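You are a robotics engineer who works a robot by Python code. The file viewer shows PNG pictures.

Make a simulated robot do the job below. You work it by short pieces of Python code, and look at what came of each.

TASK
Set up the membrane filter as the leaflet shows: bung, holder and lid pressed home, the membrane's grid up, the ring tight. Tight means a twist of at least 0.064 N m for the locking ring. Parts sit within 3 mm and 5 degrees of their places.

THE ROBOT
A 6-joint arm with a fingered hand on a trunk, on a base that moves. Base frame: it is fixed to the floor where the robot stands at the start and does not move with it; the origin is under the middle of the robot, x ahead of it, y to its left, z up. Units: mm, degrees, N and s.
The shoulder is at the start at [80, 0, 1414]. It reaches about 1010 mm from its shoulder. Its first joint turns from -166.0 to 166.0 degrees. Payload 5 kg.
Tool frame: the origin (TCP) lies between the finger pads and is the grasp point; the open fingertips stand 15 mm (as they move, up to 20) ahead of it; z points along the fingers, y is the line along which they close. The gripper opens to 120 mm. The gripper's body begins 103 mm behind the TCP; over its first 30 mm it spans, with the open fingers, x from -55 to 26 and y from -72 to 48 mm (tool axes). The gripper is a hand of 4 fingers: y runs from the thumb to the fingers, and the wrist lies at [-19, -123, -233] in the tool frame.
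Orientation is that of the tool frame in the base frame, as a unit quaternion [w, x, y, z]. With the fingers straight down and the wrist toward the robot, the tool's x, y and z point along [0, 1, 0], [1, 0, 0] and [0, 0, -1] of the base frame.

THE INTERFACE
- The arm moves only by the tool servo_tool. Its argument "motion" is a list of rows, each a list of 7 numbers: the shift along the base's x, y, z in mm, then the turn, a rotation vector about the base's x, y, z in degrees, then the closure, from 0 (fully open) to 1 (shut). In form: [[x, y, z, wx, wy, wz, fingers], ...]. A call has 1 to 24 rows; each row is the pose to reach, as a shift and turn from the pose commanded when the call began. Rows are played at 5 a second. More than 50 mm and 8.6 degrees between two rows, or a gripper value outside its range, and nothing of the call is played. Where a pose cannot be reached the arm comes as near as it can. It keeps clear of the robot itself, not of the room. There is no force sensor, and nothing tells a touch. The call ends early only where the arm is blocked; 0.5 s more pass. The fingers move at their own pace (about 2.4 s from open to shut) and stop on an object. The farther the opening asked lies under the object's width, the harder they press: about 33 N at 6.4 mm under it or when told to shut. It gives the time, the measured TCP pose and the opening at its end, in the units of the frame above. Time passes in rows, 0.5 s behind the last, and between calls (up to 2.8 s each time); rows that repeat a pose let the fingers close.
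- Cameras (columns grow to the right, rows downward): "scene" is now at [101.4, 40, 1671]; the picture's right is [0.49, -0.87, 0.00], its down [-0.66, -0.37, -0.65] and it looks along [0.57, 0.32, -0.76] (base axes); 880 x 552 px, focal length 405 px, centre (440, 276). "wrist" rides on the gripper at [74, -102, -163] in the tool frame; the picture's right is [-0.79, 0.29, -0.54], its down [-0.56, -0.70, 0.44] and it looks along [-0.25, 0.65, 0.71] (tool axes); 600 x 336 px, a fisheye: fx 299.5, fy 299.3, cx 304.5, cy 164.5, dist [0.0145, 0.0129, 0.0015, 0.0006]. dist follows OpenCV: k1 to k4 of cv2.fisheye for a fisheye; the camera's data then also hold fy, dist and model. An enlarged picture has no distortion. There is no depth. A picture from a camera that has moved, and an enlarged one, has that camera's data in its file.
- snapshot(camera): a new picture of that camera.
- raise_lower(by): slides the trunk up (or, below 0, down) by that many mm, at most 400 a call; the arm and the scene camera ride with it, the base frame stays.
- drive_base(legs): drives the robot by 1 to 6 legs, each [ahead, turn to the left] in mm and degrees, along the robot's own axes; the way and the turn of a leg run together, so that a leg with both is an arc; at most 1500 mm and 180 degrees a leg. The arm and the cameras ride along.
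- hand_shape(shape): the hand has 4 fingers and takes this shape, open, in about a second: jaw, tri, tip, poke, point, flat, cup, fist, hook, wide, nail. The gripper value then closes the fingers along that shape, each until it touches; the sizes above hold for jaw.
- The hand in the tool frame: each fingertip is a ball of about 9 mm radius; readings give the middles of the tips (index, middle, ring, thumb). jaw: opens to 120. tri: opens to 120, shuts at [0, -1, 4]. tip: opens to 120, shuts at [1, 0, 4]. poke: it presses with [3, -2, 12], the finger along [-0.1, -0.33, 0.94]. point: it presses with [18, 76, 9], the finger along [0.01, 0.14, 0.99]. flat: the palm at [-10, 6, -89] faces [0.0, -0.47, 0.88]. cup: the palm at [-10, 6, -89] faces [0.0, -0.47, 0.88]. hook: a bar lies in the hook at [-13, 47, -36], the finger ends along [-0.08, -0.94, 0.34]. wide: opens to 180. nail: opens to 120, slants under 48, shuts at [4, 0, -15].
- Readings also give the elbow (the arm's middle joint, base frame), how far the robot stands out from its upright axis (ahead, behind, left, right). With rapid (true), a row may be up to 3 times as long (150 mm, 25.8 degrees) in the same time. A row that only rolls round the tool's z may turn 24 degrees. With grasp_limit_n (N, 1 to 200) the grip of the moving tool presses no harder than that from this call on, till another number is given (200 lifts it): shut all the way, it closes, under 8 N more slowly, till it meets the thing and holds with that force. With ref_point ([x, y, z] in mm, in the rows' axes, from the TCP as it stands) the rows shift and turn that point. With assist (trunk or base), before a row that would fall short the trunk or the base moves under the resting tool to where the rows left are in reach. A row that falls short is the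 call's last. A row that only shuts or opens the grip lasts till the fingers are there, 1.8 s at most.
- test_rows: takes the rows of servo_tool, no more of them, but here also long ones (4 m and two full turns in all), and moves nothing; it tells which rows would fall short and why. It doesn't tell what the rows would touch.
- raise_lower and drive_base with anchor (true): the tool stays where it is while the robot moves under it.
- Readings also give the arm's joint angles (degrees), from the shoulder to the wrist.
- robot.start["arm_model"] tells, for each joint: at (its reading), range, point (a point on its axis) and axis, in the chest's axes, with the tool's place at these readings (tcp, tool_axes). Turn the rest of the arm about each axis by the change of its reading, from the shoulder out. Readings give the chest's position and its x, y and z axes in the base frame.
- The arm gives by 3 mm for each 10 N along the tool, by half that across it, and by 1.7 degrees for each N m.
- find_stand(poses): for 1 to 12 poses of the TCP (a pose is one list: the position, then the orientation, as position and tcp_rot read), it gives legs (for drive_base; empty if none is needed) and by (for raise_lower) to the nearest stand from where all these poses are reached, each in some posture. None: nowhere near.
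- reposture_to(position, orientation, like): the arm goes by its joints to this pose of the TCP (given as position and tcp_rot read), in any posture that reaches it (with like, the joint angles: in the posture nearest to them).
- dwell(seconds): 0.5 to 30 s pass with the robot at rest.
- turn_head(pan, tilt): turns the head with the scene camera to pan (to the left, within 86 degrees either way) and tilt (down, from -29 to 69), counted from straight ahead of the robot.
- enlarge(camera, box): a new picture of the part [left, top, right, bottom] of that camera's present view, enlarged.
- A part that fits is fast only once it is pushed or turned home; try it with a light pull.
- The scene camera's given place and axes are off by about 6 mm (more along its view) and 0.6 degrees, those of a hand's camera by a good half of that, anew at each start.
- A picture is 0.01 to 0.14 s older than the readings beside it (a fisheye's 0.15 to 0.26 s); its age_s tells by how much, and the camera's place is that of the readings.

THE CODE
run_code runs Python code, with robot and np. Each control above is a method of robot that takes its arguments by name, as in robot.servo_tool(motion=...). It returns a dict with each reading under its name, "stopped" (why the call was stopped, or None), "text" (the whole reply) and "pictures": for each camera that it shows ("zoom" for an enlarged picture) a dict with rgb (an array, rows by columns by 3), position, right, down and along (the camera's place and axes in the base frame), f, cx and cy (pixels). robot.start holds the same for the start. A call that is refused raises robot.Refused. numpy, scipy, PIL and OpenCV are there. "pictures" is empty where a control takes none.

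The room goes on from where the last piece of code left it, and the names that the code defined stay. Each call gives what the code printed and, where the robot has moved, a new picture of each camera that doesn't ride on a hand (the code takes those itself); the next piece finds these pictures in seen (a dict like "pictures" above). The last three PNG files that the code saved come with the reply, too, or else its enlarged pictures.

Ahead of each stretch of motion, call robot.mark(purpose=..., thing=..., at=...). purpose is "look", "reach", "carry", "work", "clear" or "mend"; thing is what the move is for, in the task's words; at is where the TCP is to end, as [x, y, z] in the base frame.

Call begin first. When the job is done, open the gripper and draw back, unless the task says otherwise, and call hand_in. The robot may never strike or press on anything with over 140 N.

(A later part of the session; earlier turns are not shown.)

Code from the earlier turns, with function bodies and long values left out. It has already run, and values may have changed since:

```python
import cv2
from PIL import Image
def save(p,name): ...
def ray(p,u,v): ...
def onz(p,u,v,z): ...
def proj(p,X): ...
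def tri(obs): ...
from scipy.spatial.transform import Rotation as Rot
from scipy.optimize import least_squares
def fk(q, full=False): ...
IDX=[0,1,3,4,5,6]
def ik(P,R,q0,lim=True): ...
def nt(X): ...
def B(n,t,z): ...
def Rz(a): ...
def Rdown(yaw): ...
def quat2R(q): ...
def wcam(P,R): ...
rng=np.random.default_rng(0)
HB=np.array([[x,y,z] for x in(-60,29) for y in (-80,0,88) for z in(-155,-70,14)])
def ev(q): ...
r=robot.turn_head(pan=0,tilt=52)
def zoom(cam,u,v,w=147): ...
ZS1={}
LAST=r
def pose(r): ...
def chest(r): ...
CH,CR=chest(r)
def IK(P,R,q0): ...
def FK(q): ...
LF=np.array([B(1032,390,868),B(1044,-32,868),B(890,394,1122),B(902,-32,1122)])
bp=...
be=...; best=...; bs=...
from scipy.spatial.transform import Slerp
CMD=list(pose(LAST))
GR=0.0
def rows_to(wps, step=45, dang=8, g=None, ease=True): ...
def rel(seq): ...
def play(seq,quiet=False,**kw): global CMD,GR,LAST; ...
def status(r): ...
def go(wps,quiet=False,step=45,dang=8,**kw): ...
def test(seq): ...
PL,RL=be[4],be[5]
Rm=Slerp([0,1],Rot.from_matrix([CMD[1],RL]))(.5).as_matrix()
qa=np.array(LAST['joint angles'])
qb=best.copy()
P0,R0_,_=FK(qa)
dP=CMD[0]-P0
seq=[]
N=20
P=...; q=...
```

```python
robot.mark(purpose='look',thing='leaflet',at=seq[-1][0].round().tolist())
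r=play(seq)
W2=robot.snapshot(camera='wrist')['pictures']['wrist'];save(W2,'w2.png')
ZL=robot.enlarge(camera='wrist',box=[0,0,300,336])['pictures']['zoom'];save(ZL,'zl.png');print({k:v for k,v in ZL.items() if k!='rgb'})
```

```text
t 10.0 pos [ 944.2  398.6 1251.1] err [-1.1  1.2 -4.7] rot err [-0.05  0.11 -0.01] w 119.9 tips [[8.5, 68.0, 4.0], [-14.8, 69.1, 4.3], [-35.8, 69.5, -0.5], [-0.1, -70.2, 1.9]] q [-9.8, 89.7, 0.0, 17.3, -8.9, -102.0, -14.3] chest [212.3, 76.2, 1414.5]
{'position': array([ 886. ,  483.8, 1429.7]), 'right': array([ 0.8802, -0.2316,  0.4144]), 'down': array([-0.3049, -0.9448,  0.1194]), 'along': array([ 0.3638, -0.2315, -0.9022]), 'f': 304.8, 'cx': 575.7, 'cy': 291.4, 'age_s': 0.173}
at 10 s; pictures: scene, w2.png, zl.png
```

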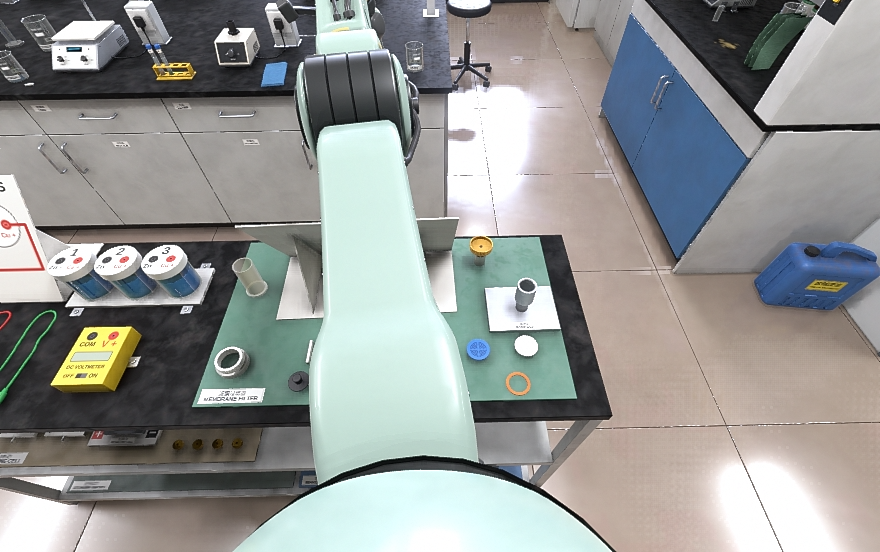

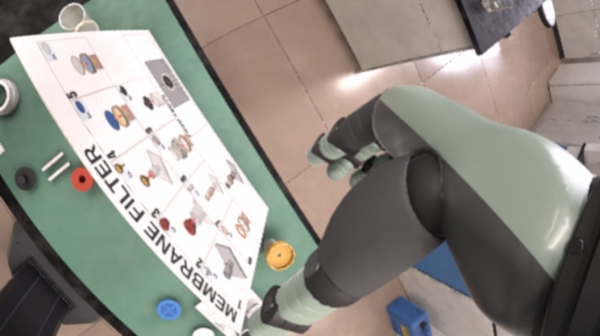

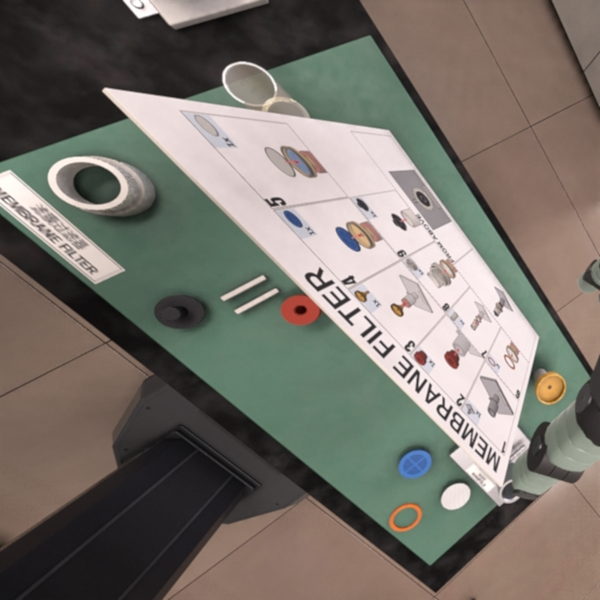

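```python
# board corners from W2 (rays) on the known plane
p0=LF[0];ln=np.cross(LF[1]-LF[0],LF[2]-LF[0]);ln/=np.linalg.norm(ln)
ex=(LF[0]-LF[1]);ex/=np.linalg.norm(ex);ey=LF[1]-LF[3];ey-=ex*(ex@ey);ey/=np.linalg.norm(ey)
sc=4;Wd,Hd=470,330
U,V=np.meshgrid(np.arange(Wd*sc)/sc-20,np.arange(Hd*sc)/sc-15)
X3=LF[3]+U[...,None]*ex+V[...,None]*ey
out=np.zeros((Hd*sc,Wd*sc,3),np.uint8);bestd=np.full((Hd*sc,Wd*sc),1e9)
for a in np.linspace(20,410,6):
  for b in np.linspace(30,260,3):
    u,v=proj(W2,LF[3]+a*ex+b*ey)
    u=np.clip(u,50,550);v=np.clip(v,50,286)
    z=robot.enlarge(camera='wrist',box=[u-50,v-50,u+50,v+50])['pictures']['zoom']
    uv=proj(z,X3).astype(np.float32);h,w=z['rgb'].shape[:2]
    im=cv2.remap(z['rgb'],uv[...,0],uv[...,1],cv2.INTER_CUBIC)
    d=np.maximum(abs(uv[...,0]-w/2)/w,abs(uv[...,1]-h/2)/h);m=(d<.5)&(d<bestd)
    out[m]=im[m];bestd[m]=d[m]
Image.fromarray(out).resize((1410,990)).save('leaf.png')
Image.fromarray(out[150:750,40:1000]).resize((1440,900)).save('leaf1.png')
Image.fromarray(out[650:1250,40:1000]).resize((1440,900)).save('leaf2.png')
```

```text
at 10 s; pictures: leaf.png, leaf1.png, leaf2.png
```

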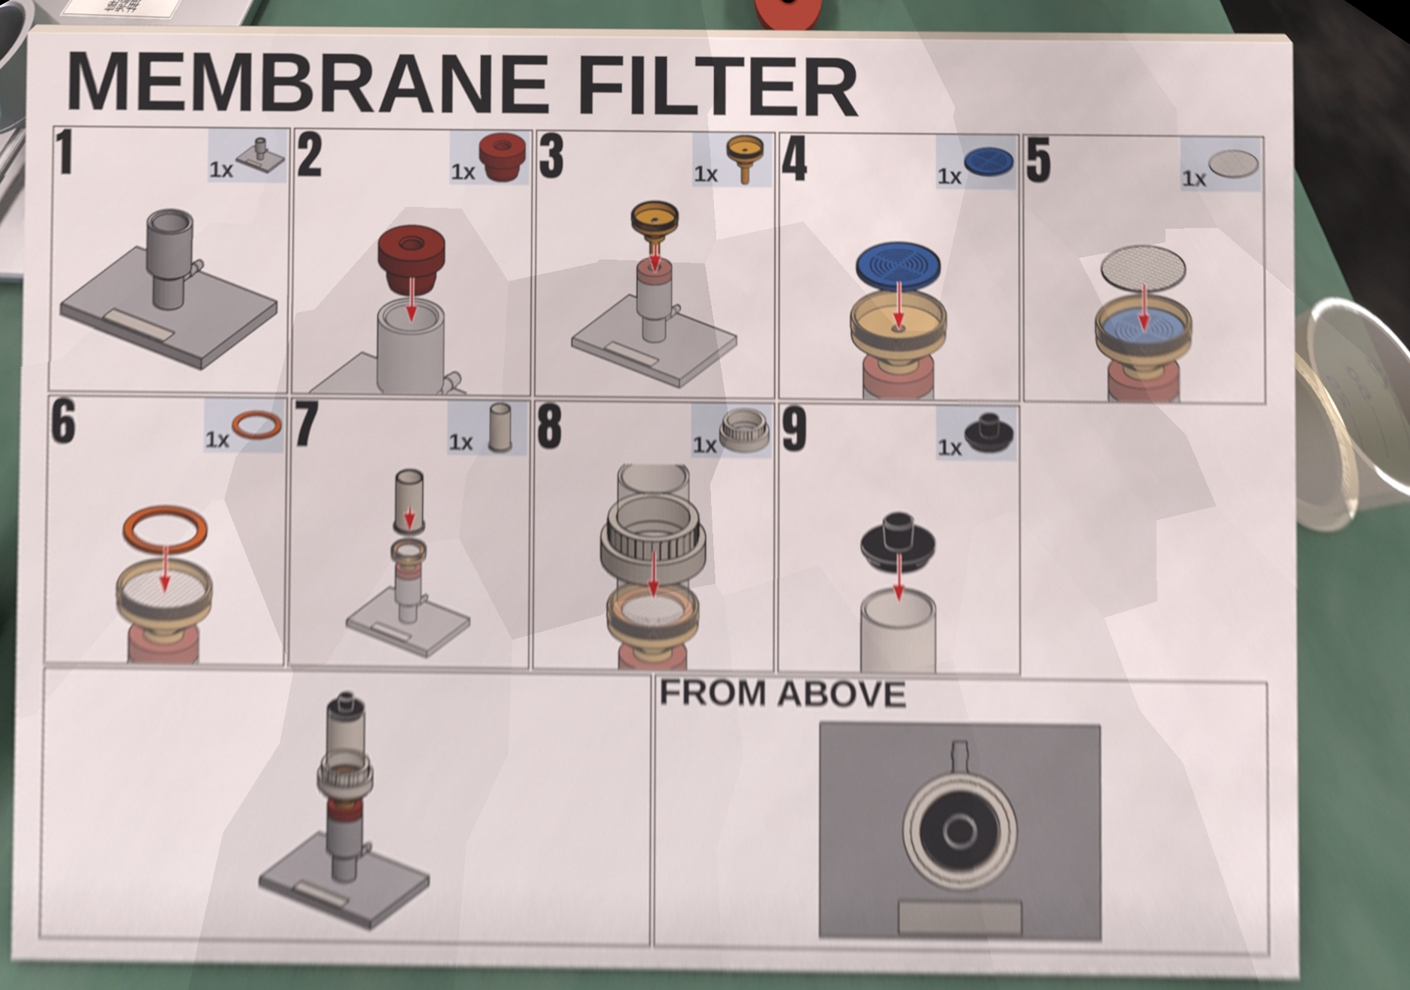

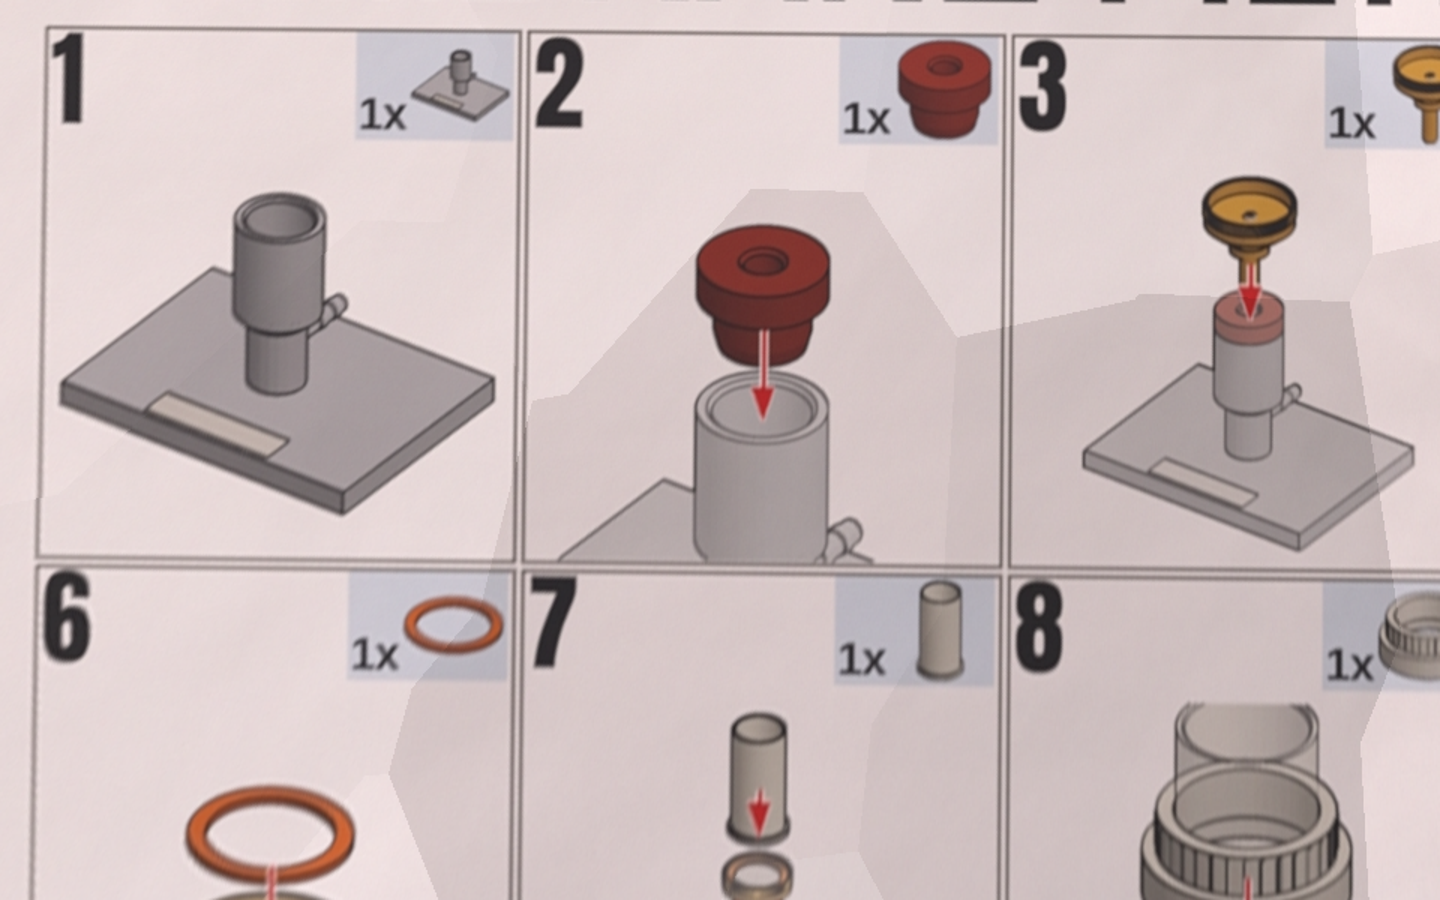

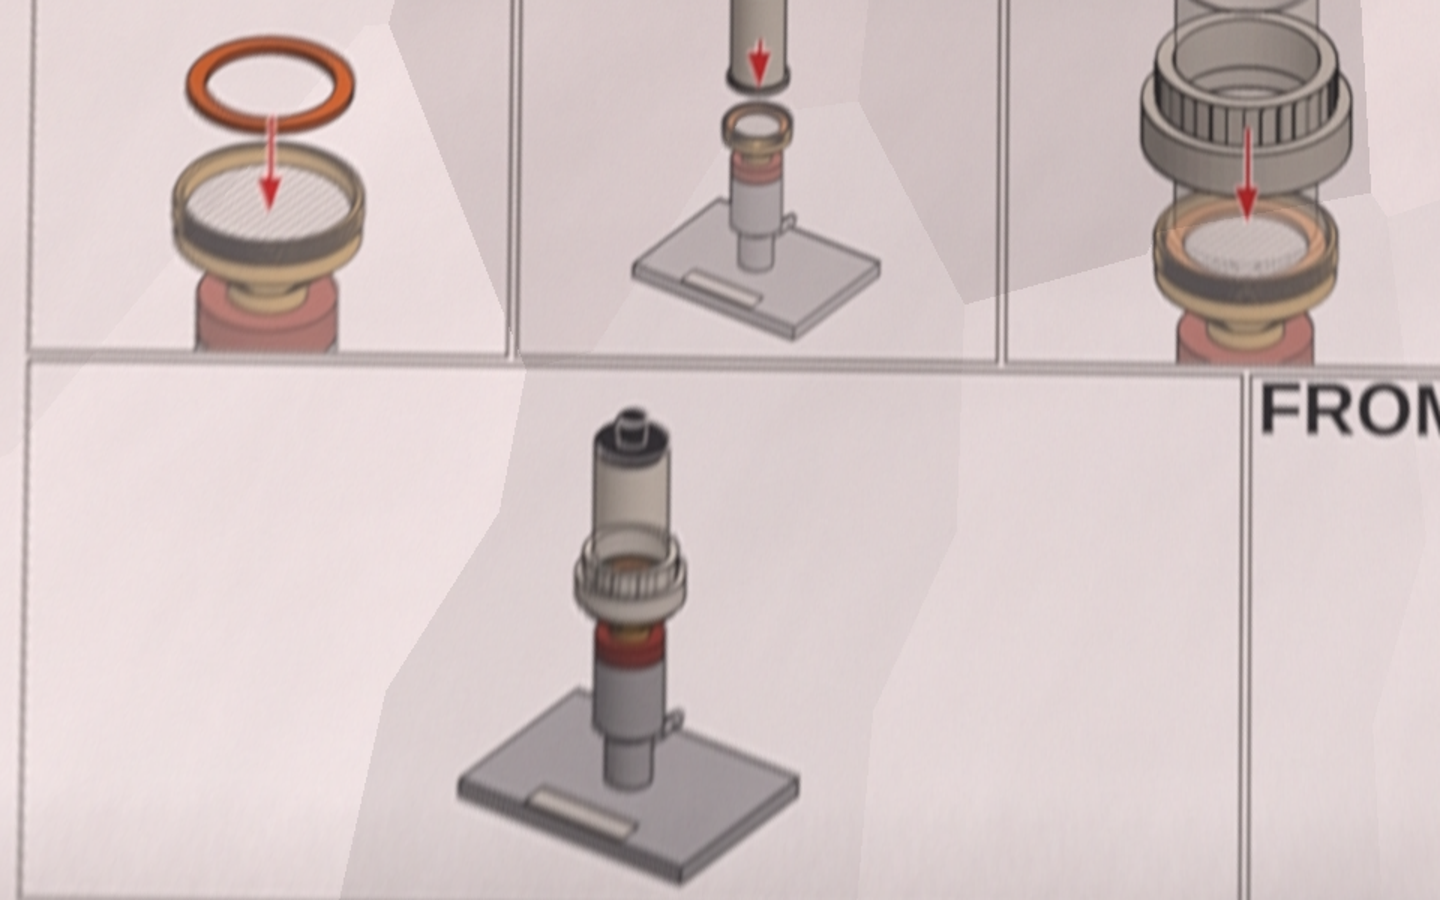

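```python
def wz(u,v,w=100):
    u=np.clip(u,w/2,600-w/2);v=np.clip(v,w/2,336-w/2)
    return robot.enlarge(camera='wrist',box=[u-w/2,v-w/2,u+w/2,v+w/2])['pictures']['zoom']
ZW2={nm:wz(*uv) for nm,uv in dict(bung=(55,170),ring=(10,100),funnel=(75,30),hold=(275,255),discs=(185,310)).items()}
R_W2=LAST
def mont(ps,name,sc=1):
    ims=[p['rgb'] if isinstance(p,dict) else p for p in ps];h=max(i.shape[0] for i in ims)
    Image.fromarray(np.hstack([np.pad(i,((0,h-i.shape[0]),(0,0),(0,0))) for i in ims])).save(name)
mont([ZW2['bung'],ZW2['ring']],'m1.png');mont([ZW2['funnel'],ZW2['hold']],'m2.png');mont([ZW2['discs']],'m3.png')
for k,z in ZW2.items():print(k,z['f'],z['cx'],z['cy'],z['rgb'].shape,z['along'])
```

```text
bung 835.7 1248.8 276.3 (600, 600, 3) [ 0.3638 -0.2315 -0.9022]
ring 724.4 1181.7 542.9 (600, 600, 3) [ 0.3638 -0.2315 -0.9022]
funnel 746.9 1114.4 720.4 (600, 600, 3) [ 0.3638 -0.2315 -0.9022]
hold 1574.4 472.1 -214.8 (600, 600, 3) [ 0.3638 -0.2315 -0.9022]
discs 1261.0 901.8 -312.3 (600, 600, 3) [ 0.3638 -0.2315 -0.9022]
at 10 s; pictures: m1.png, m2.png, m3.png
```

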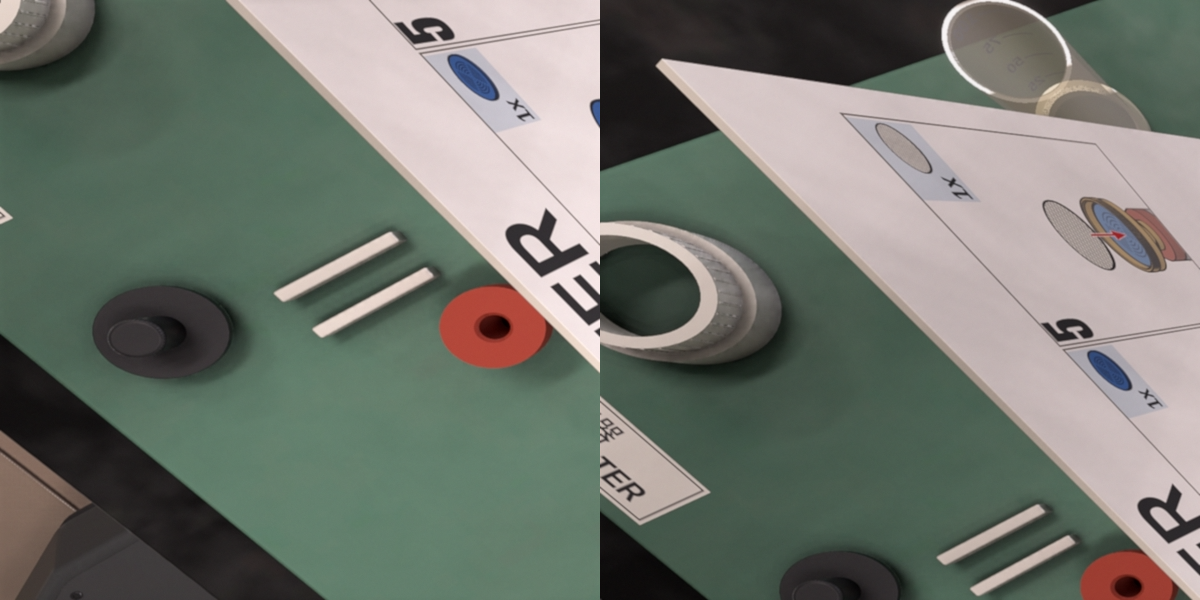

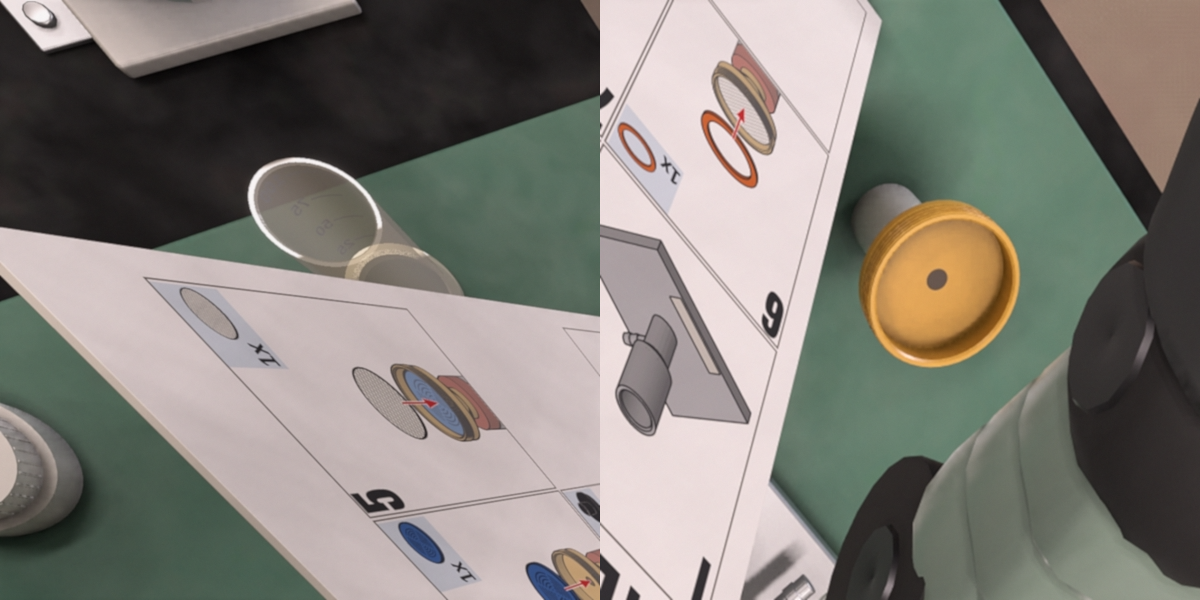

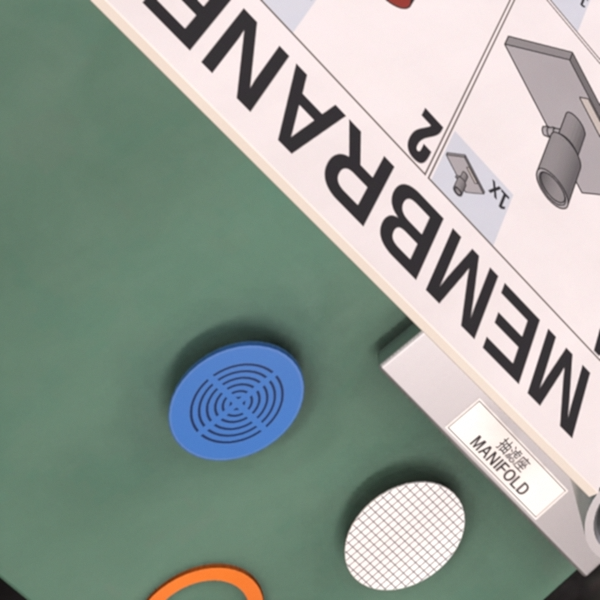

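```python
from scipy.ndimage import map_coordinates, gaussian_filter
for nm,o in dict(bung=[(ZS1['bung'],548,131),(ZW2['bung'],493,326)],knob=[(ZS1['bung'],302,411),(ZW2['bung'],136,338)],holdfloor=[(ZS1['hold'],436,225.5),(ZW2['hold'],337,279.5)],blue=[(ZS1['discs'],282,182),(ZW2['discs'],238,402)],memb=[(ZS1['discs'],569,161),(ZW2['discs'],405,535)],funnel=[(ZS1['funnel'],366,198),(ZW2['funnel'],315,211)],label=[(ZS1['ring'],593,384),(ZW2['ring'],111,492)],label2=[(ZS1['ring'],574,469),(ZW2['ring'],41,524)],plate=[(ZS1['discs'],351,71),(ZW2['discs'],381,364)]).items():
    X,e=tri(o);print(nm,X.round(1),nt(X),e)
def circ(c,r,n=90,a0=0,a1=360,R=None):
    a=np.radians(np.linspace(a0,a1,n,endpoint=(a1-a0)<360));L=np.stack([np.cos(a),np.sin(a),0*a],1)*r
    return np.array(c,float)+(L if R is None else L@R.T)
def draw(p,circs,name=None,crop=None,sc=1,pts=None):
    im=p['rgb'].copy()
    if sc!=1: im=cv2.resize(im,None,fx=sc,fy=sc,interpolation=cv2.INTER_CUBIC)
    for c in circs:
        for u,v in proj(p,c if isinstance(c,np.ndarray) else circ(c[0],c[1],48)):
            if np.isfinite(u) and abs(u)<5000 and abs(v)<5000: cv2.circle(im,(int(round(((u)*sc-.5)*16)),int(round(((v)*sc-.5)*16))),14,(255,0,255),-1,cv2.LINE_AA,4)
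    if crop is not None: im=im[int(crop[1]*sc):int(crop[3]*sc),int(crop[0]*sc):int(crop[2]*sc)]
    if name: Image.fromarray(im).save(name)
    return im
```

```text
bung [690.1 453.9 884.3] [794. 227. 884.] [array([12.3, -1.8]), array([-9.2, -5. ])]
knob [566.4 489.5 877.6] [687. 298. 878.] [array([10.9, -0.8]), array([-10.3,  -4.4])]
holdfloor [990.2 204.7 929.2] [1006. -101.  929.] [array([ 7.6, -6. ]), array([-9.9, -5.1])]
blue [741.6 147.4 876.7] [752. -81. 877.] [array([ 6.4, -3.5]), array([-5.8, -2.8])]
memb [779.8  50.3 876.8] [ 759. -185.  877.] [array([ 3.4, -2.3]), array([-3. , -1.5])]
funnel [756.4 716.  940.5] [936. 457. 941.] [array([15.6,  3.1]), array([-13.6, -13.3])]
label [534.8 554.5 849.3] [676. 369. 849.] [array([11.1, -0.2]), array([-9.8, -4.4])]
label2 [505.9 545.1 848.7] [646. 369. 849.] [array([ 8.9, -0.3]), array([-8.2, -3.4])]
plate [794.9 133.8 875.9] [ 799. -110.  876.] [array([ 6.4, -3.9]), array([-5.8, -2.9])]
at 10 s; pictures: none, as the robot has not moved
```

```python
def RY(yaw): return Rdown(17.4+yaw)
def jpath(qa,qb,N,Pend,Rend,g0,g1,shape=None):
    Pa,Ra,_=FK(qa);Pb,Rb_,_=FK(qb);d0=CMD[0]-Pa;d1=Pend-Pb;seq=[]
    for k in range(1,N+1):
        s=k/N;w=np.full(7,s) if shape is None else shape(s)
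        P,R,_=FK(qa+(qb-qa)*w);seq.append((P+d0*(1-s)+d1*s,R if k<N else Rend,g0+(g1-g0)*s))
    return seq
def check(seq,show=True):
    q=LAST['joint angles'];prev=CMD
    for P,R,g in seq:
        q,e=IK(P,R,q);H=P+HB2@R.T;cl=np.linalg.norm(H[:,None]-bp[None],axis=2).min()
        if show: print(nt(P),q.round()[IDX],'e',round(e,1),'board',round(cl),'elb',nt(FK(q)[2][3]),'step',round(np.linalg.norm(P-prev[0])),round(np.degrees(Rot.from_matrix(R@prev[1].T).magnitude()),1));prev=(P,R)
HB2=np.array([[x,y,z] for x in(-60,-15,29) for y in (-80,0,88) for z in(-110,-50,14)]+[[x,y,z] for x in(-60,29) for y in (-120,-60,20) for z in(-200,-155)]+[[95,-115,-170],[95,-85,-150],[60,-120,-160]])
def bez(ctrl,N):
    ctrl=np.array(ctrl,float);s=np.linspace(0,1,400)[:,None,None];c=np.repeat(ctrl[None],400,0)
    while c.shape[1]>1: c=c[:,:-1]*(1-s)+c[:,1:]*s
    c=c[:,0];L=np.r_[0,np.cumsum(np.linalg.norm(np.diff(c,axis=0),axis=1))]
    u=np.arange(1,N+1)/N;u=u*.55+.45*(1-np.cos(np.pi*u))/2
    return np.stack([np.interp(u*L[-1],L,c[:,i]) for i in range(3)],1),u
def curve(ctrl,R1,g1=None,N=None,rs=(0,1),gs=(0,1),step=36):
    ctrl=[CMD[0]]+list(ctrl);g1=GR if g1 is None else g1
    L=np.linalg.norm(np.diff(bez(ctrl,200)[0],axis=0),axis=1).sum();a=np.degrees(Rot.from_matrix(R1@CMD[1].T).magnitude())
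    if N is None: N=int(np.ceil(max(L/step,a/6.5/(rs[1]-rs[0]),2)))
    Ps,u=bez(ctrl,N);sl=Slerp([0,1],Rot.from_matrix([CMD[1],R1]))
    f=lambda x,r:float(np.clip((x-r[0])/(r[1]-r[0]),0,1))
    return [(P,sl(f(x,rs)).as_matrix(),GR+(g1-GR)*f(x,gs)) for P,x in zip(Ps,u)]
seq=curve([B(1000,130,1250),B(760,200,1260),B(750,225,1130),B(760,227,1010)],RY(0),rs=(0,.45),N=16)
check(seq);test(seq)
```

```text
[1008.  108. 1254.] [ -10.   79.   41.   -9. -113.  -14.] e 0.0 board 150 elb [ 706.   80. 1378.] step 17 3.4
[ 990.  118. 1253.] [ -11.   75.   50.   -8. -115.  -11.] e 13.1 board 139 elb [ 702.   84. 1348.] step 21 4.1
[ 968.  128. 1251.] [ -12.   71.   59.   -8. -115.   -8.] e 34.7 board 127 elb [ 694.   89. 1317.] step 25 4.9
[ 942.  139. 1247.] [ -13.   63.   74.   -8. -115.   -5.] e 53.2 board 115 elb [ 676.   93. 1265.] step 28 5.5
[ 915.  151. 1242.] [ -15.   54.   91.   -9. -115.   -1.] e 62.3 board 104 elb [ 646.   96. 1206.] step 30 6.0
[ 885.  163. 1233.] [ -17.   46.  105.  -11. -115.    3.] e 61.3 board 97 elb [ 611.   99. 1159.] step 33 6.4
[ 856.  175. 1221.] [ -20.   39.  117.  -13. -115.    7.] e 51.6 board 94 elb [ 576.  103. 1123.] step 34 6.7
[ 828.  187. 1205.] [ -23.   34.  123.  -16. -115.   10.] e 47.4 board 72 elb [ 546.  106. 1098.] step 35 2.5
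[ 802.  198. 1184.] [ -25.   30.  127.  -18. -115.   11.] e 44.6 board 48 elb [ 519.  107. 1080.] step 35 0.0
[ 783.  207. 1158.] [ -28.   26.  129.  -19. -115.   13.] e 36.2 board 33 elb [ 495.  106. 1066.] step 34 0.0
[ 769.  215. 1129.] [ -29.   23.  130.  -19. -115.   14.] e 23.3 board 38 elb [ 476.  103. 1055.] step 33 0.0
[ 762.  220. 1100.] [ -30.   21.  130.  -20. -115.   16.] e 7.9 board 53 elb [ 463.  100. 1049.] step 30 0.0
[ 759.  223. 1073.] [ -31.   19.  128.  -19. -113.   17.] e 0.0 board 48 elb [ 449.   93. 1041.] step 28 0.0
[ 758.  225. 1048.] [ -31.   16.  127.  -19. -109.   19.] e 0.0 board 55 elb [ 433.   85. 1034.] step 25 0.0
[ 759.  227. 1027.] [ -31.   14.  125.  -19. -105.   20.] e 0.0 board 50 elb [ 420.   77. 1028.] step 21 0.0
[ 760.  227. 1010.] [ -31.   12.  124.  -19. -103.   21.] e 0.0 board 47 elb [ 411.   72. 1025.] step 17 0.0
would fall short: row 2, 3, 4, 5, 6, 7, 8, 9, 10, 11, 12, 13, 14, 15, 16 (row 2: joint 5 at its end (1 is at the shoulder); short by 12.0 mm and 2.0 degrees; another posture of the arm reaches the last pose; with assist the robot looks for a place from which the rows are in reach)
fingertips at the last pose, as now bent (base frame): [[720.0, 473.0, 1005.0], [727.0, 452.0, 1004.0], [734.0, 431.0, 1009.0], [590.0, 424.0, 1007.0]]
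at 10 s; pictures: scene
```

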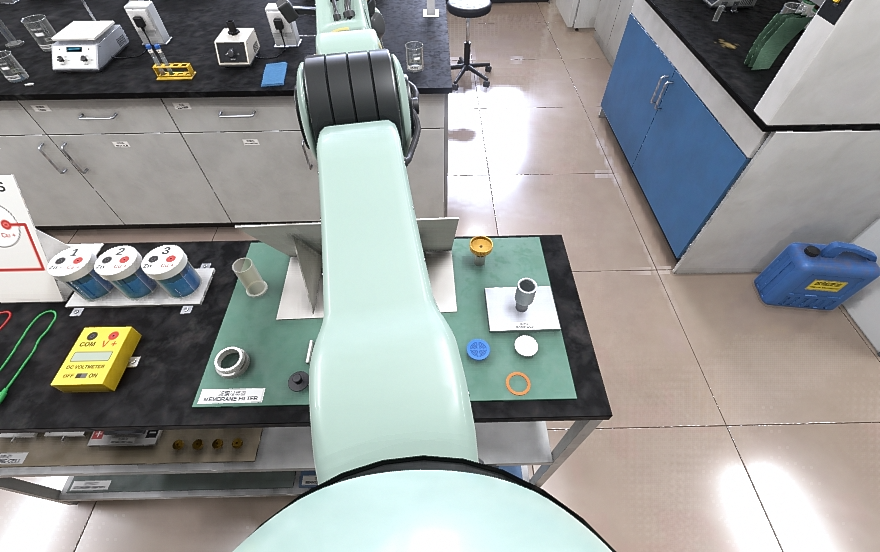

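```python
def yawrange(n,t,z,dz,y0=None):
    P=B(n,t,z)-[0,0,dz];rad=np.degrees(np.arctan2(t-8,n-305));out=[]
    q0,e=IK(P,RY(rad),[-rad,30,0,90,0,-80,0])
    if e>1: 
        return None
    for sg in(-1,1):
        q=q0;y=rad
        while abs(y-rad)<200:
            q2,e=IK(P,RY(y+5*sg),q)
            if e>.5:break
            q=q2;y+=5*sg
        out.append(round(y))
    return out
for dz in (0,70,100,140):
    print(dz,{nm:yawrange(*v,dz) for nm,v in dict(m1000=(858,-185,1000),m1050=(858,-185,1050),m1100=(858,-185,1100),m1160=(858,-185,1160),funnel=(936,457,940),holder=(1006,-101,930),gasket=(685,-160,875),bung=(794,227,890)).items()})
```

```text
0 {'m1000': [-94, 66], 'm1050': [-84, 51], 'm1100': [-64, 36], 'm1160': None, 'funnel': [-25, 80], 'holder': [-99, 66], 'gasket': [-104, 61], 'bung': [-71, 129]}
70 {'m1000': [-114, 91], 'm1050': [-99, 71], 'm1100': [-89, 56], 'm1160': [-69, 41], 'funnel': [-10, 65], 'holder': [-89, 51], 'gasket': [-124, 81], 'bung': [-106, 184]}
100 {'m1000': [-124, 121], 'm1050': [-109, 81], 'm1100': [-94, 66], 'm1160': [-79, 51], 'funnel': [0, 55], 'holder': [-79, 46], 'gasket': [-134, 96], 'bung': [-126, 159]}
140 {'m1000': [-159, 106], 'm1050': [-119, 126], 'm1100': [-104, 76], 'm1160': [-89, 61], 'funnel': None, 'holder': [-69, 31], 'gasket': [-159, 131], 'bung': [-106, 139]}
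at 10 s; pictures: none, as the robot has not moved
```

```python
robot.mark(purpose='reach',thing='bung',at=B(794,227,895).round().tolist())
r=robot.raise_lower(by=80,anchor=True);LAST=r;print(r['text']);CH,CR=chest(r)
CMD=list(pose(r))
def tilt(R,axis,a): return R@Rot.from_euler(axis,a,degrees=True).as_matrix()
ctrl=[B(960,150,1220),B(740,200,1240),B(740,225,1130),B(760,227,1010)]
Ps,u=bez([CMD[0]]+ctrl,16)
sl=Slerp([0,.4,.85,1],Rot.from_matrix([CMD[1],tilt(RY(5),'x',-8),RY(0),RY(0)]))
seq=[(P,sl(min(x,1)).as_matrix(),0.) for P,x in zip(Ps,u)]
check(seq);test(seq)
```

```text
t: 13.1
position: [944.7, 398.3, 1250.6]
tcp_rot: [-0.055, 0.434, 0.848, -0.298]
width: 119.9
shape: jaw
fingertips: [[8.5, 68.0, 4.0], [-14.8, 69.1, 4.3], [-35.8, 69.5, -0.5], [-0.1, -70.2, 1.9]]
joint angles: [-9.8, 78.9, 0.0, 27.8, -8.9, -101.8, -14.2]
elbow: [650.9, 281.9, 1449.4]
trunk travel left (down, up): [-773.0, 67.0]
robot x, y, heading: [214.4, 71.7, 17.4]
stands out: [901.0, 296.0, 338.0, 338.0]
chest position: [212.6, 73.5, 1491.8]
chest axes: [[0.956, 0.2934, -0.0003], [-0.2934, 0.956, -0.0001], [0.0003, 0.0002, 1.0]]
head pan, tilt: [0.1, 52.0]
[1007.  107. 1245.] [ -11.   70.   47.   -8. -108.  -13.] e 0.0 board 143 elb [ 694.   76. 1388.] step 17 4.3
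[ 990.  118. 1241.] [ -11.   62.   63.   -7. -112.  -11.] e 0.0 board 129 elb [ 677.   77. 1338.] step 21 5.3
[ 968.  128. 1237.] [ -12.   56.   77.   -7. -114.   -8.] e 0.0 board 115 elb [ 655.   77. 1294.] step 25 6.2
[ 943.  139. 1233.] [ -13.   49.   91.   -6. -115.   -5.] e 0.0 board 101 elb [ 629.   78. 1253.] step 28 7.0
[ 915.  150. 1228.] [ -14.   42.  104.   -7. -114.   -1.] e 0.0 board 90 elb [ 596.   78. 1214.] step 31 7.7
[ 885.  162. 1221.] [ -16.   34.  115.   -8. -110.    3.] e 0.0 board 86 elb [ 555.   78. 1177.] step 33 8.2
[ 854.  174. 1212.] [ -19.   27.  123.  -10. -107.    7.] e 0.0 board 85 elb [ 515.   77. 1149.] step 34 5.9
[ 824.  185. 1199.] [ -22.   25.  127.  -13. -109.    9.] e 0.0 board 75 elb [ 495.   82. 1138.] step 35 1.6
[ 796.  196. 1181.] [ -25.   21.  129.  -15. -110.   11.] e 0.0 board 54 elb [ 472.   84. 1127.] step 35 1.6
[ 774.  206. 1157.] [ -28.   18.  130.  -17. -109.   14.] e 0.0 board 42 elb [ 448.   81. 1116.] step 34 1.6
[ 760.  214. 1129.] [ -30.   15.  129.  -18. -107.   17.] e 0.0 board 46 elb [ 426.   75. 1108.] step 33 1.5
[ 754.  220. 1100.] [ -31.   12.  127.  -19. -104.   20.] e 0.0 board 61 elb [ 410.   69. 1102.] step 30 1.4
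[ 753.  223. 1072.] [ -32.   10.  124.  -19. -101.   22.] e 0.0 board 54 elb [ 398.   63. 1098.] step 28 1.1
[ 755.  225. 1048.] [-32.   8. 121. -18. -96.  24.] e 0.0 board 58 elb [ 387.   56. 1095.] step 25 0.0
[ 757.  227. 1027.] [-32.   7. 119. -18. -93.  25.] e 0.0 board 52 elb [ 380.   52. 1093.] step 21 0.0
[ 760.  227. 1010.] [-32.   6. 117. -18. -90.  26.] e 0.0 board 47 elb [ 375.   48. 1091.] step 17 0.0
every row is in reach
fingertips at the last pose, as now bent (base frame): [[720.0, 471.0, 1008.0], [727.0, 451.0, 1007.0], [734.0, 430.0, 1012.0], [590.0, 423.0, 1009.0]]
at 13 s; pictures: scene
```

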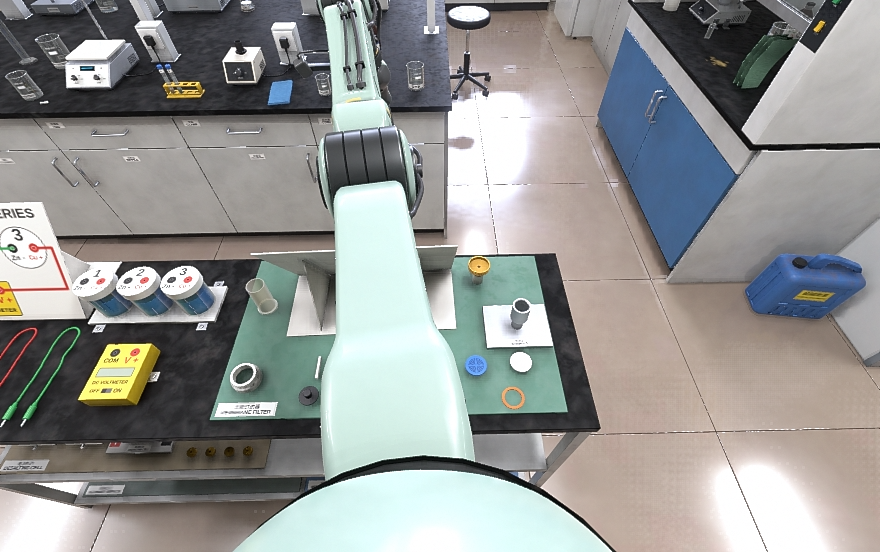

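```python
ZS2={}
for nm,(u,v) in dict(man=(515,315),hold=(482,270),discs=(500,380),ring=(255,385),funnel=(265,300)).items(): ZS2[nm]=zoom('scene',u,v)
r=play(seq)
r=robot.hand_shape(shape='tri');LAST=r;status(r)
W3=robot.snapshot(camera='wrist')['pictures']['wrist'];R_W3=r
Image.fromarray(cv2.resize(W3['rgb'],None,fx=2,fy=2,interpolation=cv2.INTER_CUBIC)).save('w3.png')
print(proj(W3,B(794,227,890)))
```

```text
t 17.8 pos [ 657.8  444.3 1010.9] err [0.5 0.4 0.9] rot err [-0.04 -0.25  0.1 ] w 119.9 tips [[8.5, 68.0, 4.0], [-14.8, 69.1, 4.3], [-35.8, 69.5, -0.5], [-0.1, -70.2, 1.9]] q [-31.5, 6.0, 0.0, 116.9, -18.2, -89.9, 25.6] chest [212.2, 73.3, 1491.9]
t 18.7 pos [ 657.8  444.3 1011. ] err [0.5 0.4 1. ] rot err [-0.04 -0.25  0.1 ] w 118.4 tips [[11.3, 67.9, 4.2], [-11.3, 69.1, 5.0], [-32.8, -8.3, -63.2], [-0.1, -70.2, 1.9]] q [-31.5, 6.0, 0.0, 116.9, -18.3, -90.0, 25.6] chest [212.2, 73.3, 1491.9]
[249.80874649 232.84979624]
at 19 s; pictures: scene, w3.png
```

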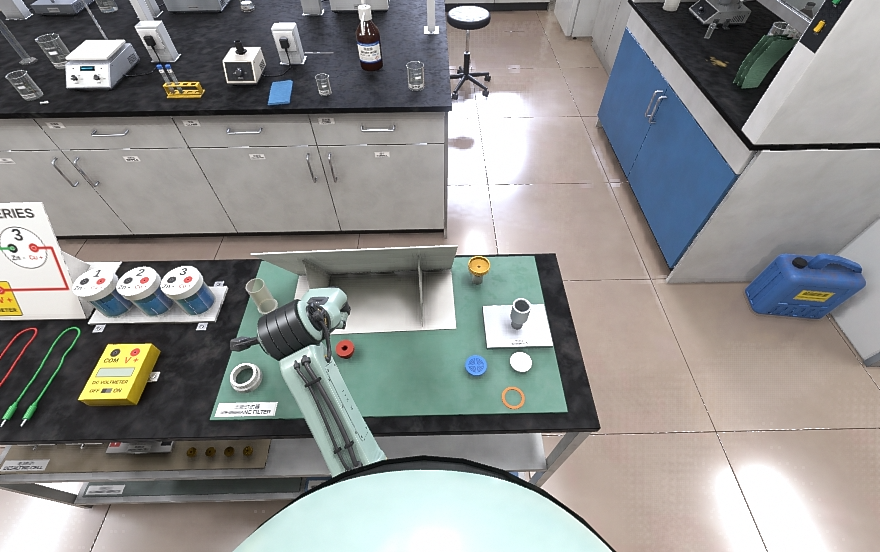

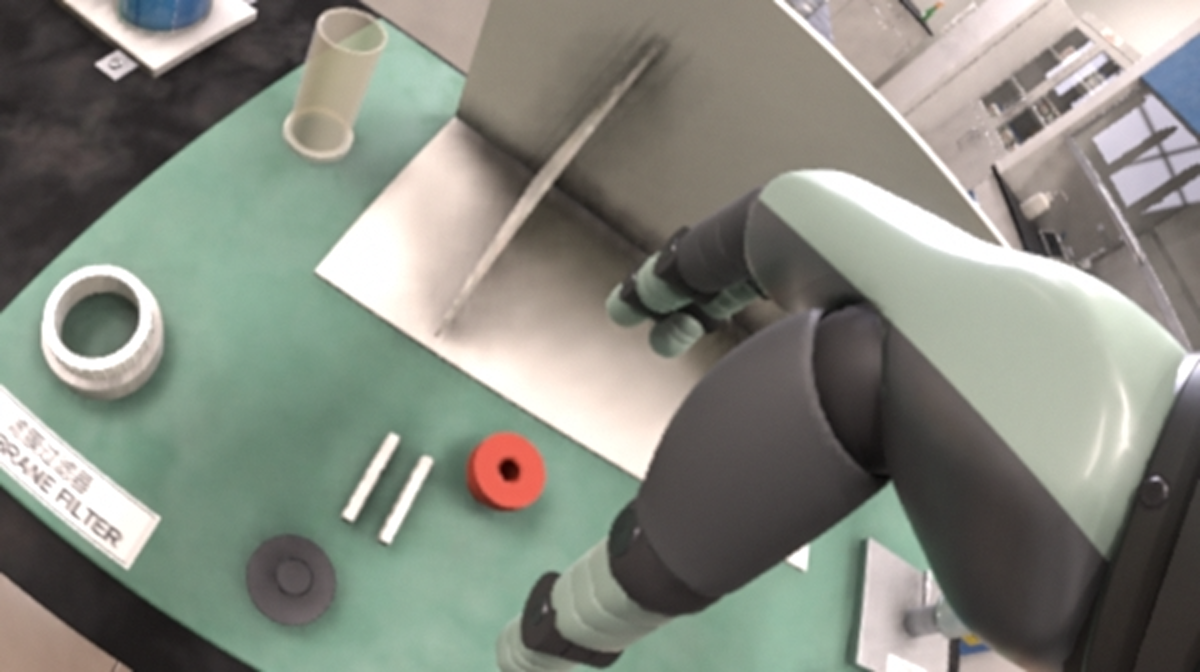

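```python
ZW3={nm:wz(*uv) for nm,uv in dict(bung=(235,240),lid=(160,280),ring=(55,165),funnel=(170,50),label=(50,250),corner=(170,130),tips=(330,160),man=(450,290)).items()}
ZS3={}
for nm,(u,v) in dict(bung=(345,345),man=(515,315),hold=(482,270),discs=(500,380),ring=(255,385),funnel=(265,300)).items(): ZS3[nm]=zoom('scene',u,v)
print(ZS3['man']['position'],ZS2['man']['position'],ZS3['man']['along'],ZS2['man']['along'])
mont([ZW3['bung'],ZW3['lid']],'m1.png');mont([ZW3['ring'],ZW3['funnel']],'m2.png');mont([ZW3['label'],ZW3['corner'],ZW3['tips']],'m3.png')
```

```text
[ 316.8  106.6 1745.2] [ 317.2  106.8 1745.1] [ 0.589   0.1814 -0.7875] [ 0.5888  0.1813 -0.7877]
at 19 s; pictures: m1.png, m2.png, m3.png
```

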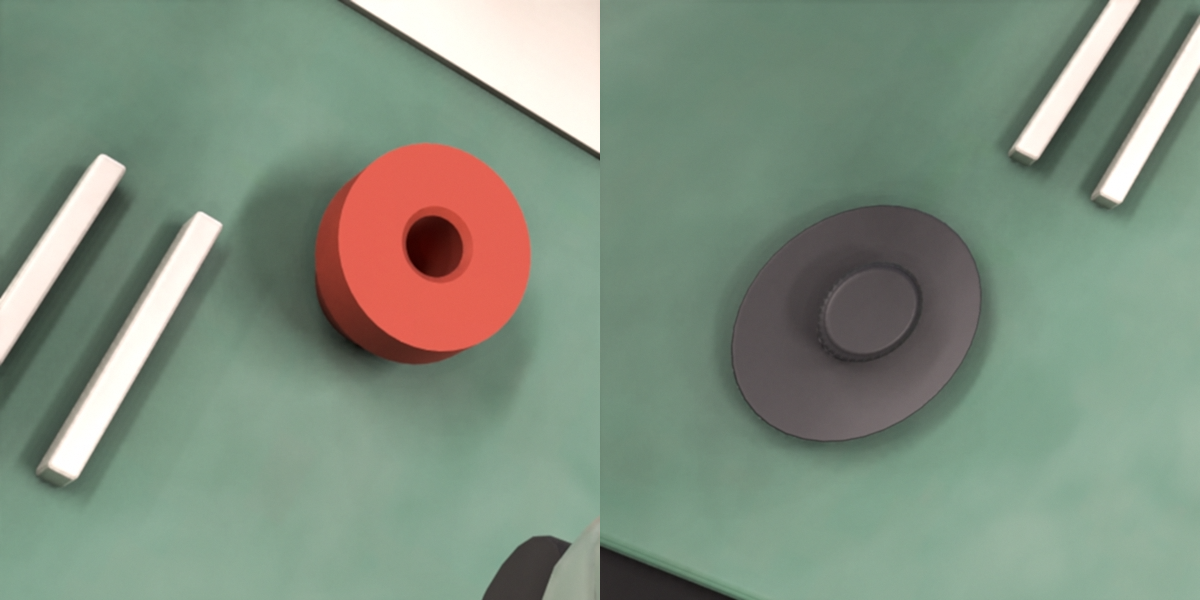

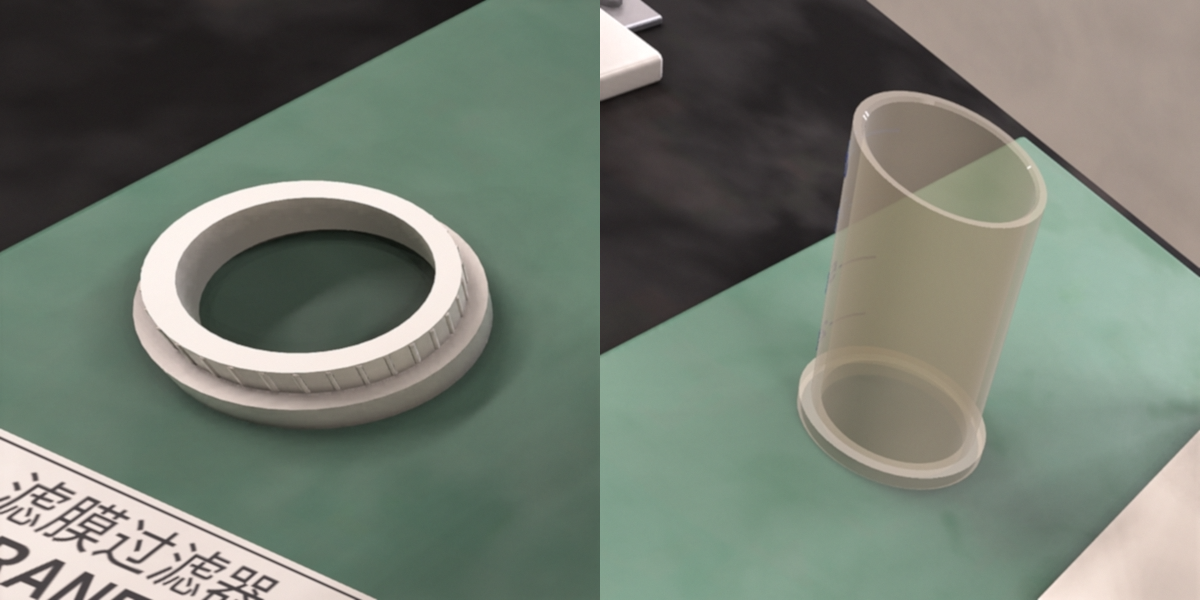

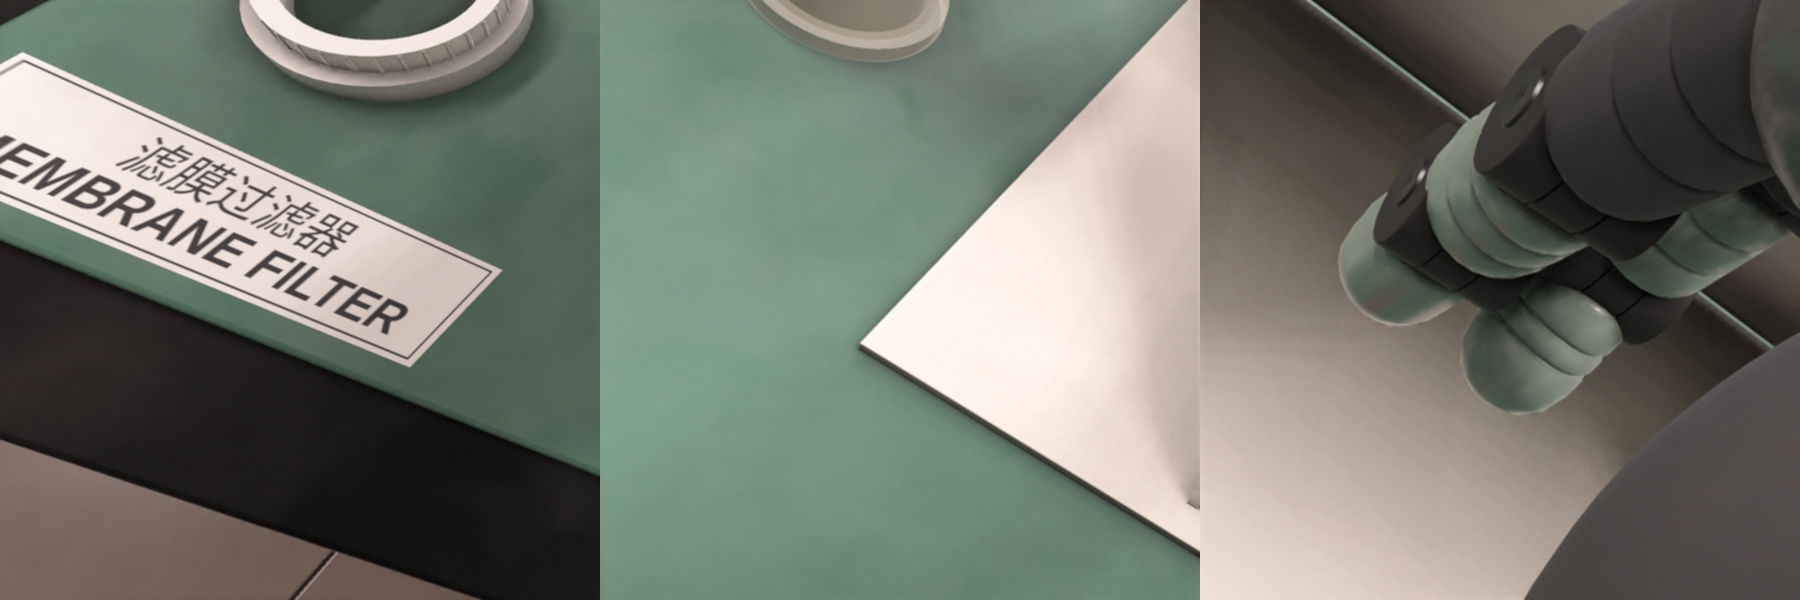

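```python
def rays(p,uv):
    uv=np.atleast_2d(uv);d=((uv[:,0:1]-p['cx'])/p['f'])*p['right']+((uv[:,1:2]-p['cy'])/p['f'])*p['down']+p['along'];return d
def back(p,uv,z):
    d=rays(p,uv);return p['position']+d*((z-p['position'][2])/d[:,2:3])
def edges(p,c,r,win,a0=0,a1=360,n=120,R=None):
    im=p.setdefault('_g',gaussian_filter(p['rgb'].astype(float),(.8,.8,0)))
    uv=proj(p,circ(c,r,n,a0,a1,R));uv2=proj(p,circ(c,r,n,a0+.5,a1+.5,R));t=uv2-uv;t/=np.linalg.norm(t,axis=1)[:,None];nr=np.stack([t[:,1],-t[:,0]],1)
    s=np.arange(-win-1,win+1.01,.25);P=uv[:,None]+nr[:,None]*s[None,:,None]
    h,w=im.shape[:2];ok=(P[...,0].min(1)>1)&(P[...,0].max(1)<w-2)&(P[...,1].min(1)>1)&(P[...,1].max(1)<h-2)
    v=np.stack([map_coordinates(im[...,k],[P[...,1]-.5,P[...,0]-.5],order=1) for k in range(3)],-1)
    g=np.linalg.norm(v[:,8:]-v[:,:-8],axis=2);g=gaussian_filter(g,(0,1.5));i=g.argmax(1);gm=g.max(1)
    ok&=(i>0)&(i<g.shape[1]-1)&(gm>5)
    return (uv+nr*s[4:-4][i][:,None])[ok]
def cfit(p,c,r,wins=(10,5,2.5),a0=0,a1=360,fixr=False):
    c=np.array(c,float)
    for win in wins:
        E=edges(p,c,r,win,a0,a1);X=back(p,E,c[2])[:,:2];k=p['f']/np.linalg.norm(c-p['position'])
        f=lambda x:(np.linalg.norm(X-x[:2],axis=1)-(r if fixr else x[2]))*k
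        s=least_squares(f,[c[0],c[1],r],loss='cauchy',f_scale=.7);c[:2]=s.x[:2];r=r if fixr else s.x[2]
    e=f(s.x);m=abs(e)<1.2
    return c,r,E[m],m.sum()
OBS=[];VIEW={}
def addc(view,p,name,uv,z,r,**kw):
    c,r,E,n=cfit(p,onz(p,*uv,z) if len(uv)==2 else uv,r,**kw);OBS.append((view,p,name,'c',E));print(view,name,c.round(1),round(r,2),n)
    m=proj(p,c);R=int(r*p['f']/np.linalg.norm(c-p['position'])*1.7)
    im=draw(p,[(c,r)]);im=np.pad(im,((400,400),(400,400),(0,0)))[int(m[1])+400-R:int(m[1])+400+R,int(m[0])+400-R:int(m[0])+400+R]
    TH.append(cv2.resize(im,(240,240),interpolation=cv2.INTER_AREA));return c,r
def thumbs(name='th.png',k=6):
    T=TH+[np.zeros((240,240,3),np.uint8)]*(-len(TH)%k);Image.fromarray(np.vstack([np.hstack(T[i:i+k]) for i in range(0,len(T),k)])).save(name);TH.clear()
TH=[]
addc('S1',ZS1['bung'],'bung',(548,132),890,21.5);addc('W2',ZW2['bung'],'bung',(493,326),890,21);addc('W3',ZW3['bung'],'bung',(434,247),890,21)
addc('S1',ZS1['bung'],'lid',(314,432),870,24);addc('W2',ZW2['bung'],'lid',(161,332),870,24);addc('W3',ZW3['lid'],'lid',(256,323),870,23.5)
addc('S1',ZS1['ring'],'ringin',(372,209),890,24);addc('W3',ZW3['ring'],'ringin',(305,275),890,24)
addc('S1',ZS1['funnel'],'funtop',(366,198),950,23);addc('W2',ZW2['funnel'],'funtop',(315,211),950,23);addc('W3',ZW3['funnel'],'funtop',(349,159),950,23)
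addc('S1',ZS1['discs'],'blue',(282,182),878,25);addc('W2',ZW2['discs'],'blue',(237,403),878,25)
addc('S1',ZS1['discs'],'memb',(569,161),878,25);addc('W2',ZW2['discs'],'memb',(405,535),878,25)
addc('S1',ZS1['hold'],'holdfl',(436,225.5),930,3.5,wins=(4,2));addc('W2',ZW2['hold'],'holdfl',(337,279.5),930,3.5,wins=(4,2))
thumbs()
```

```text
S1 bung [685.  455.4 890. ] 21.09 120
W2 bung [694.6 449.7 890. ] 21.08 105
W3 bung [693.2 447.9 890. ] 20.89 120
S1 lid [562.2 489.  870. ] 21.97 120
W2 lid [573.1 486.1 870. ] 22.05 114
W3 lid [571.6 484.3 870. ] 22.31 53
S1 ringin [556.7 645.1 890. ] 22.69 120
W3 ringin [570.4 640.2 890. ] 22.68 120
S1 funtop [750.6 715.  950. ] 22.23 119
W2 funtop [762.  705.1 950. ] 22.3 115
W3 funtop [766.6 705.4 950. ] 22.49 118
S1 blue [739.  149.4 878. ] 25.04 120
W2 blue [743.1 145.6 878. ] 24.88 120
S1 memb [778.1  51.4 878. ] 25.17 120
W2 memb [781.   49.1 878. ] 25.0 120
S1 holdfl [985.4 206.6 930. ] 3.88 120
W2 holdfl [992.9 201.7 930. ] 3.82 120
at 19 s; pictures: th.png
```

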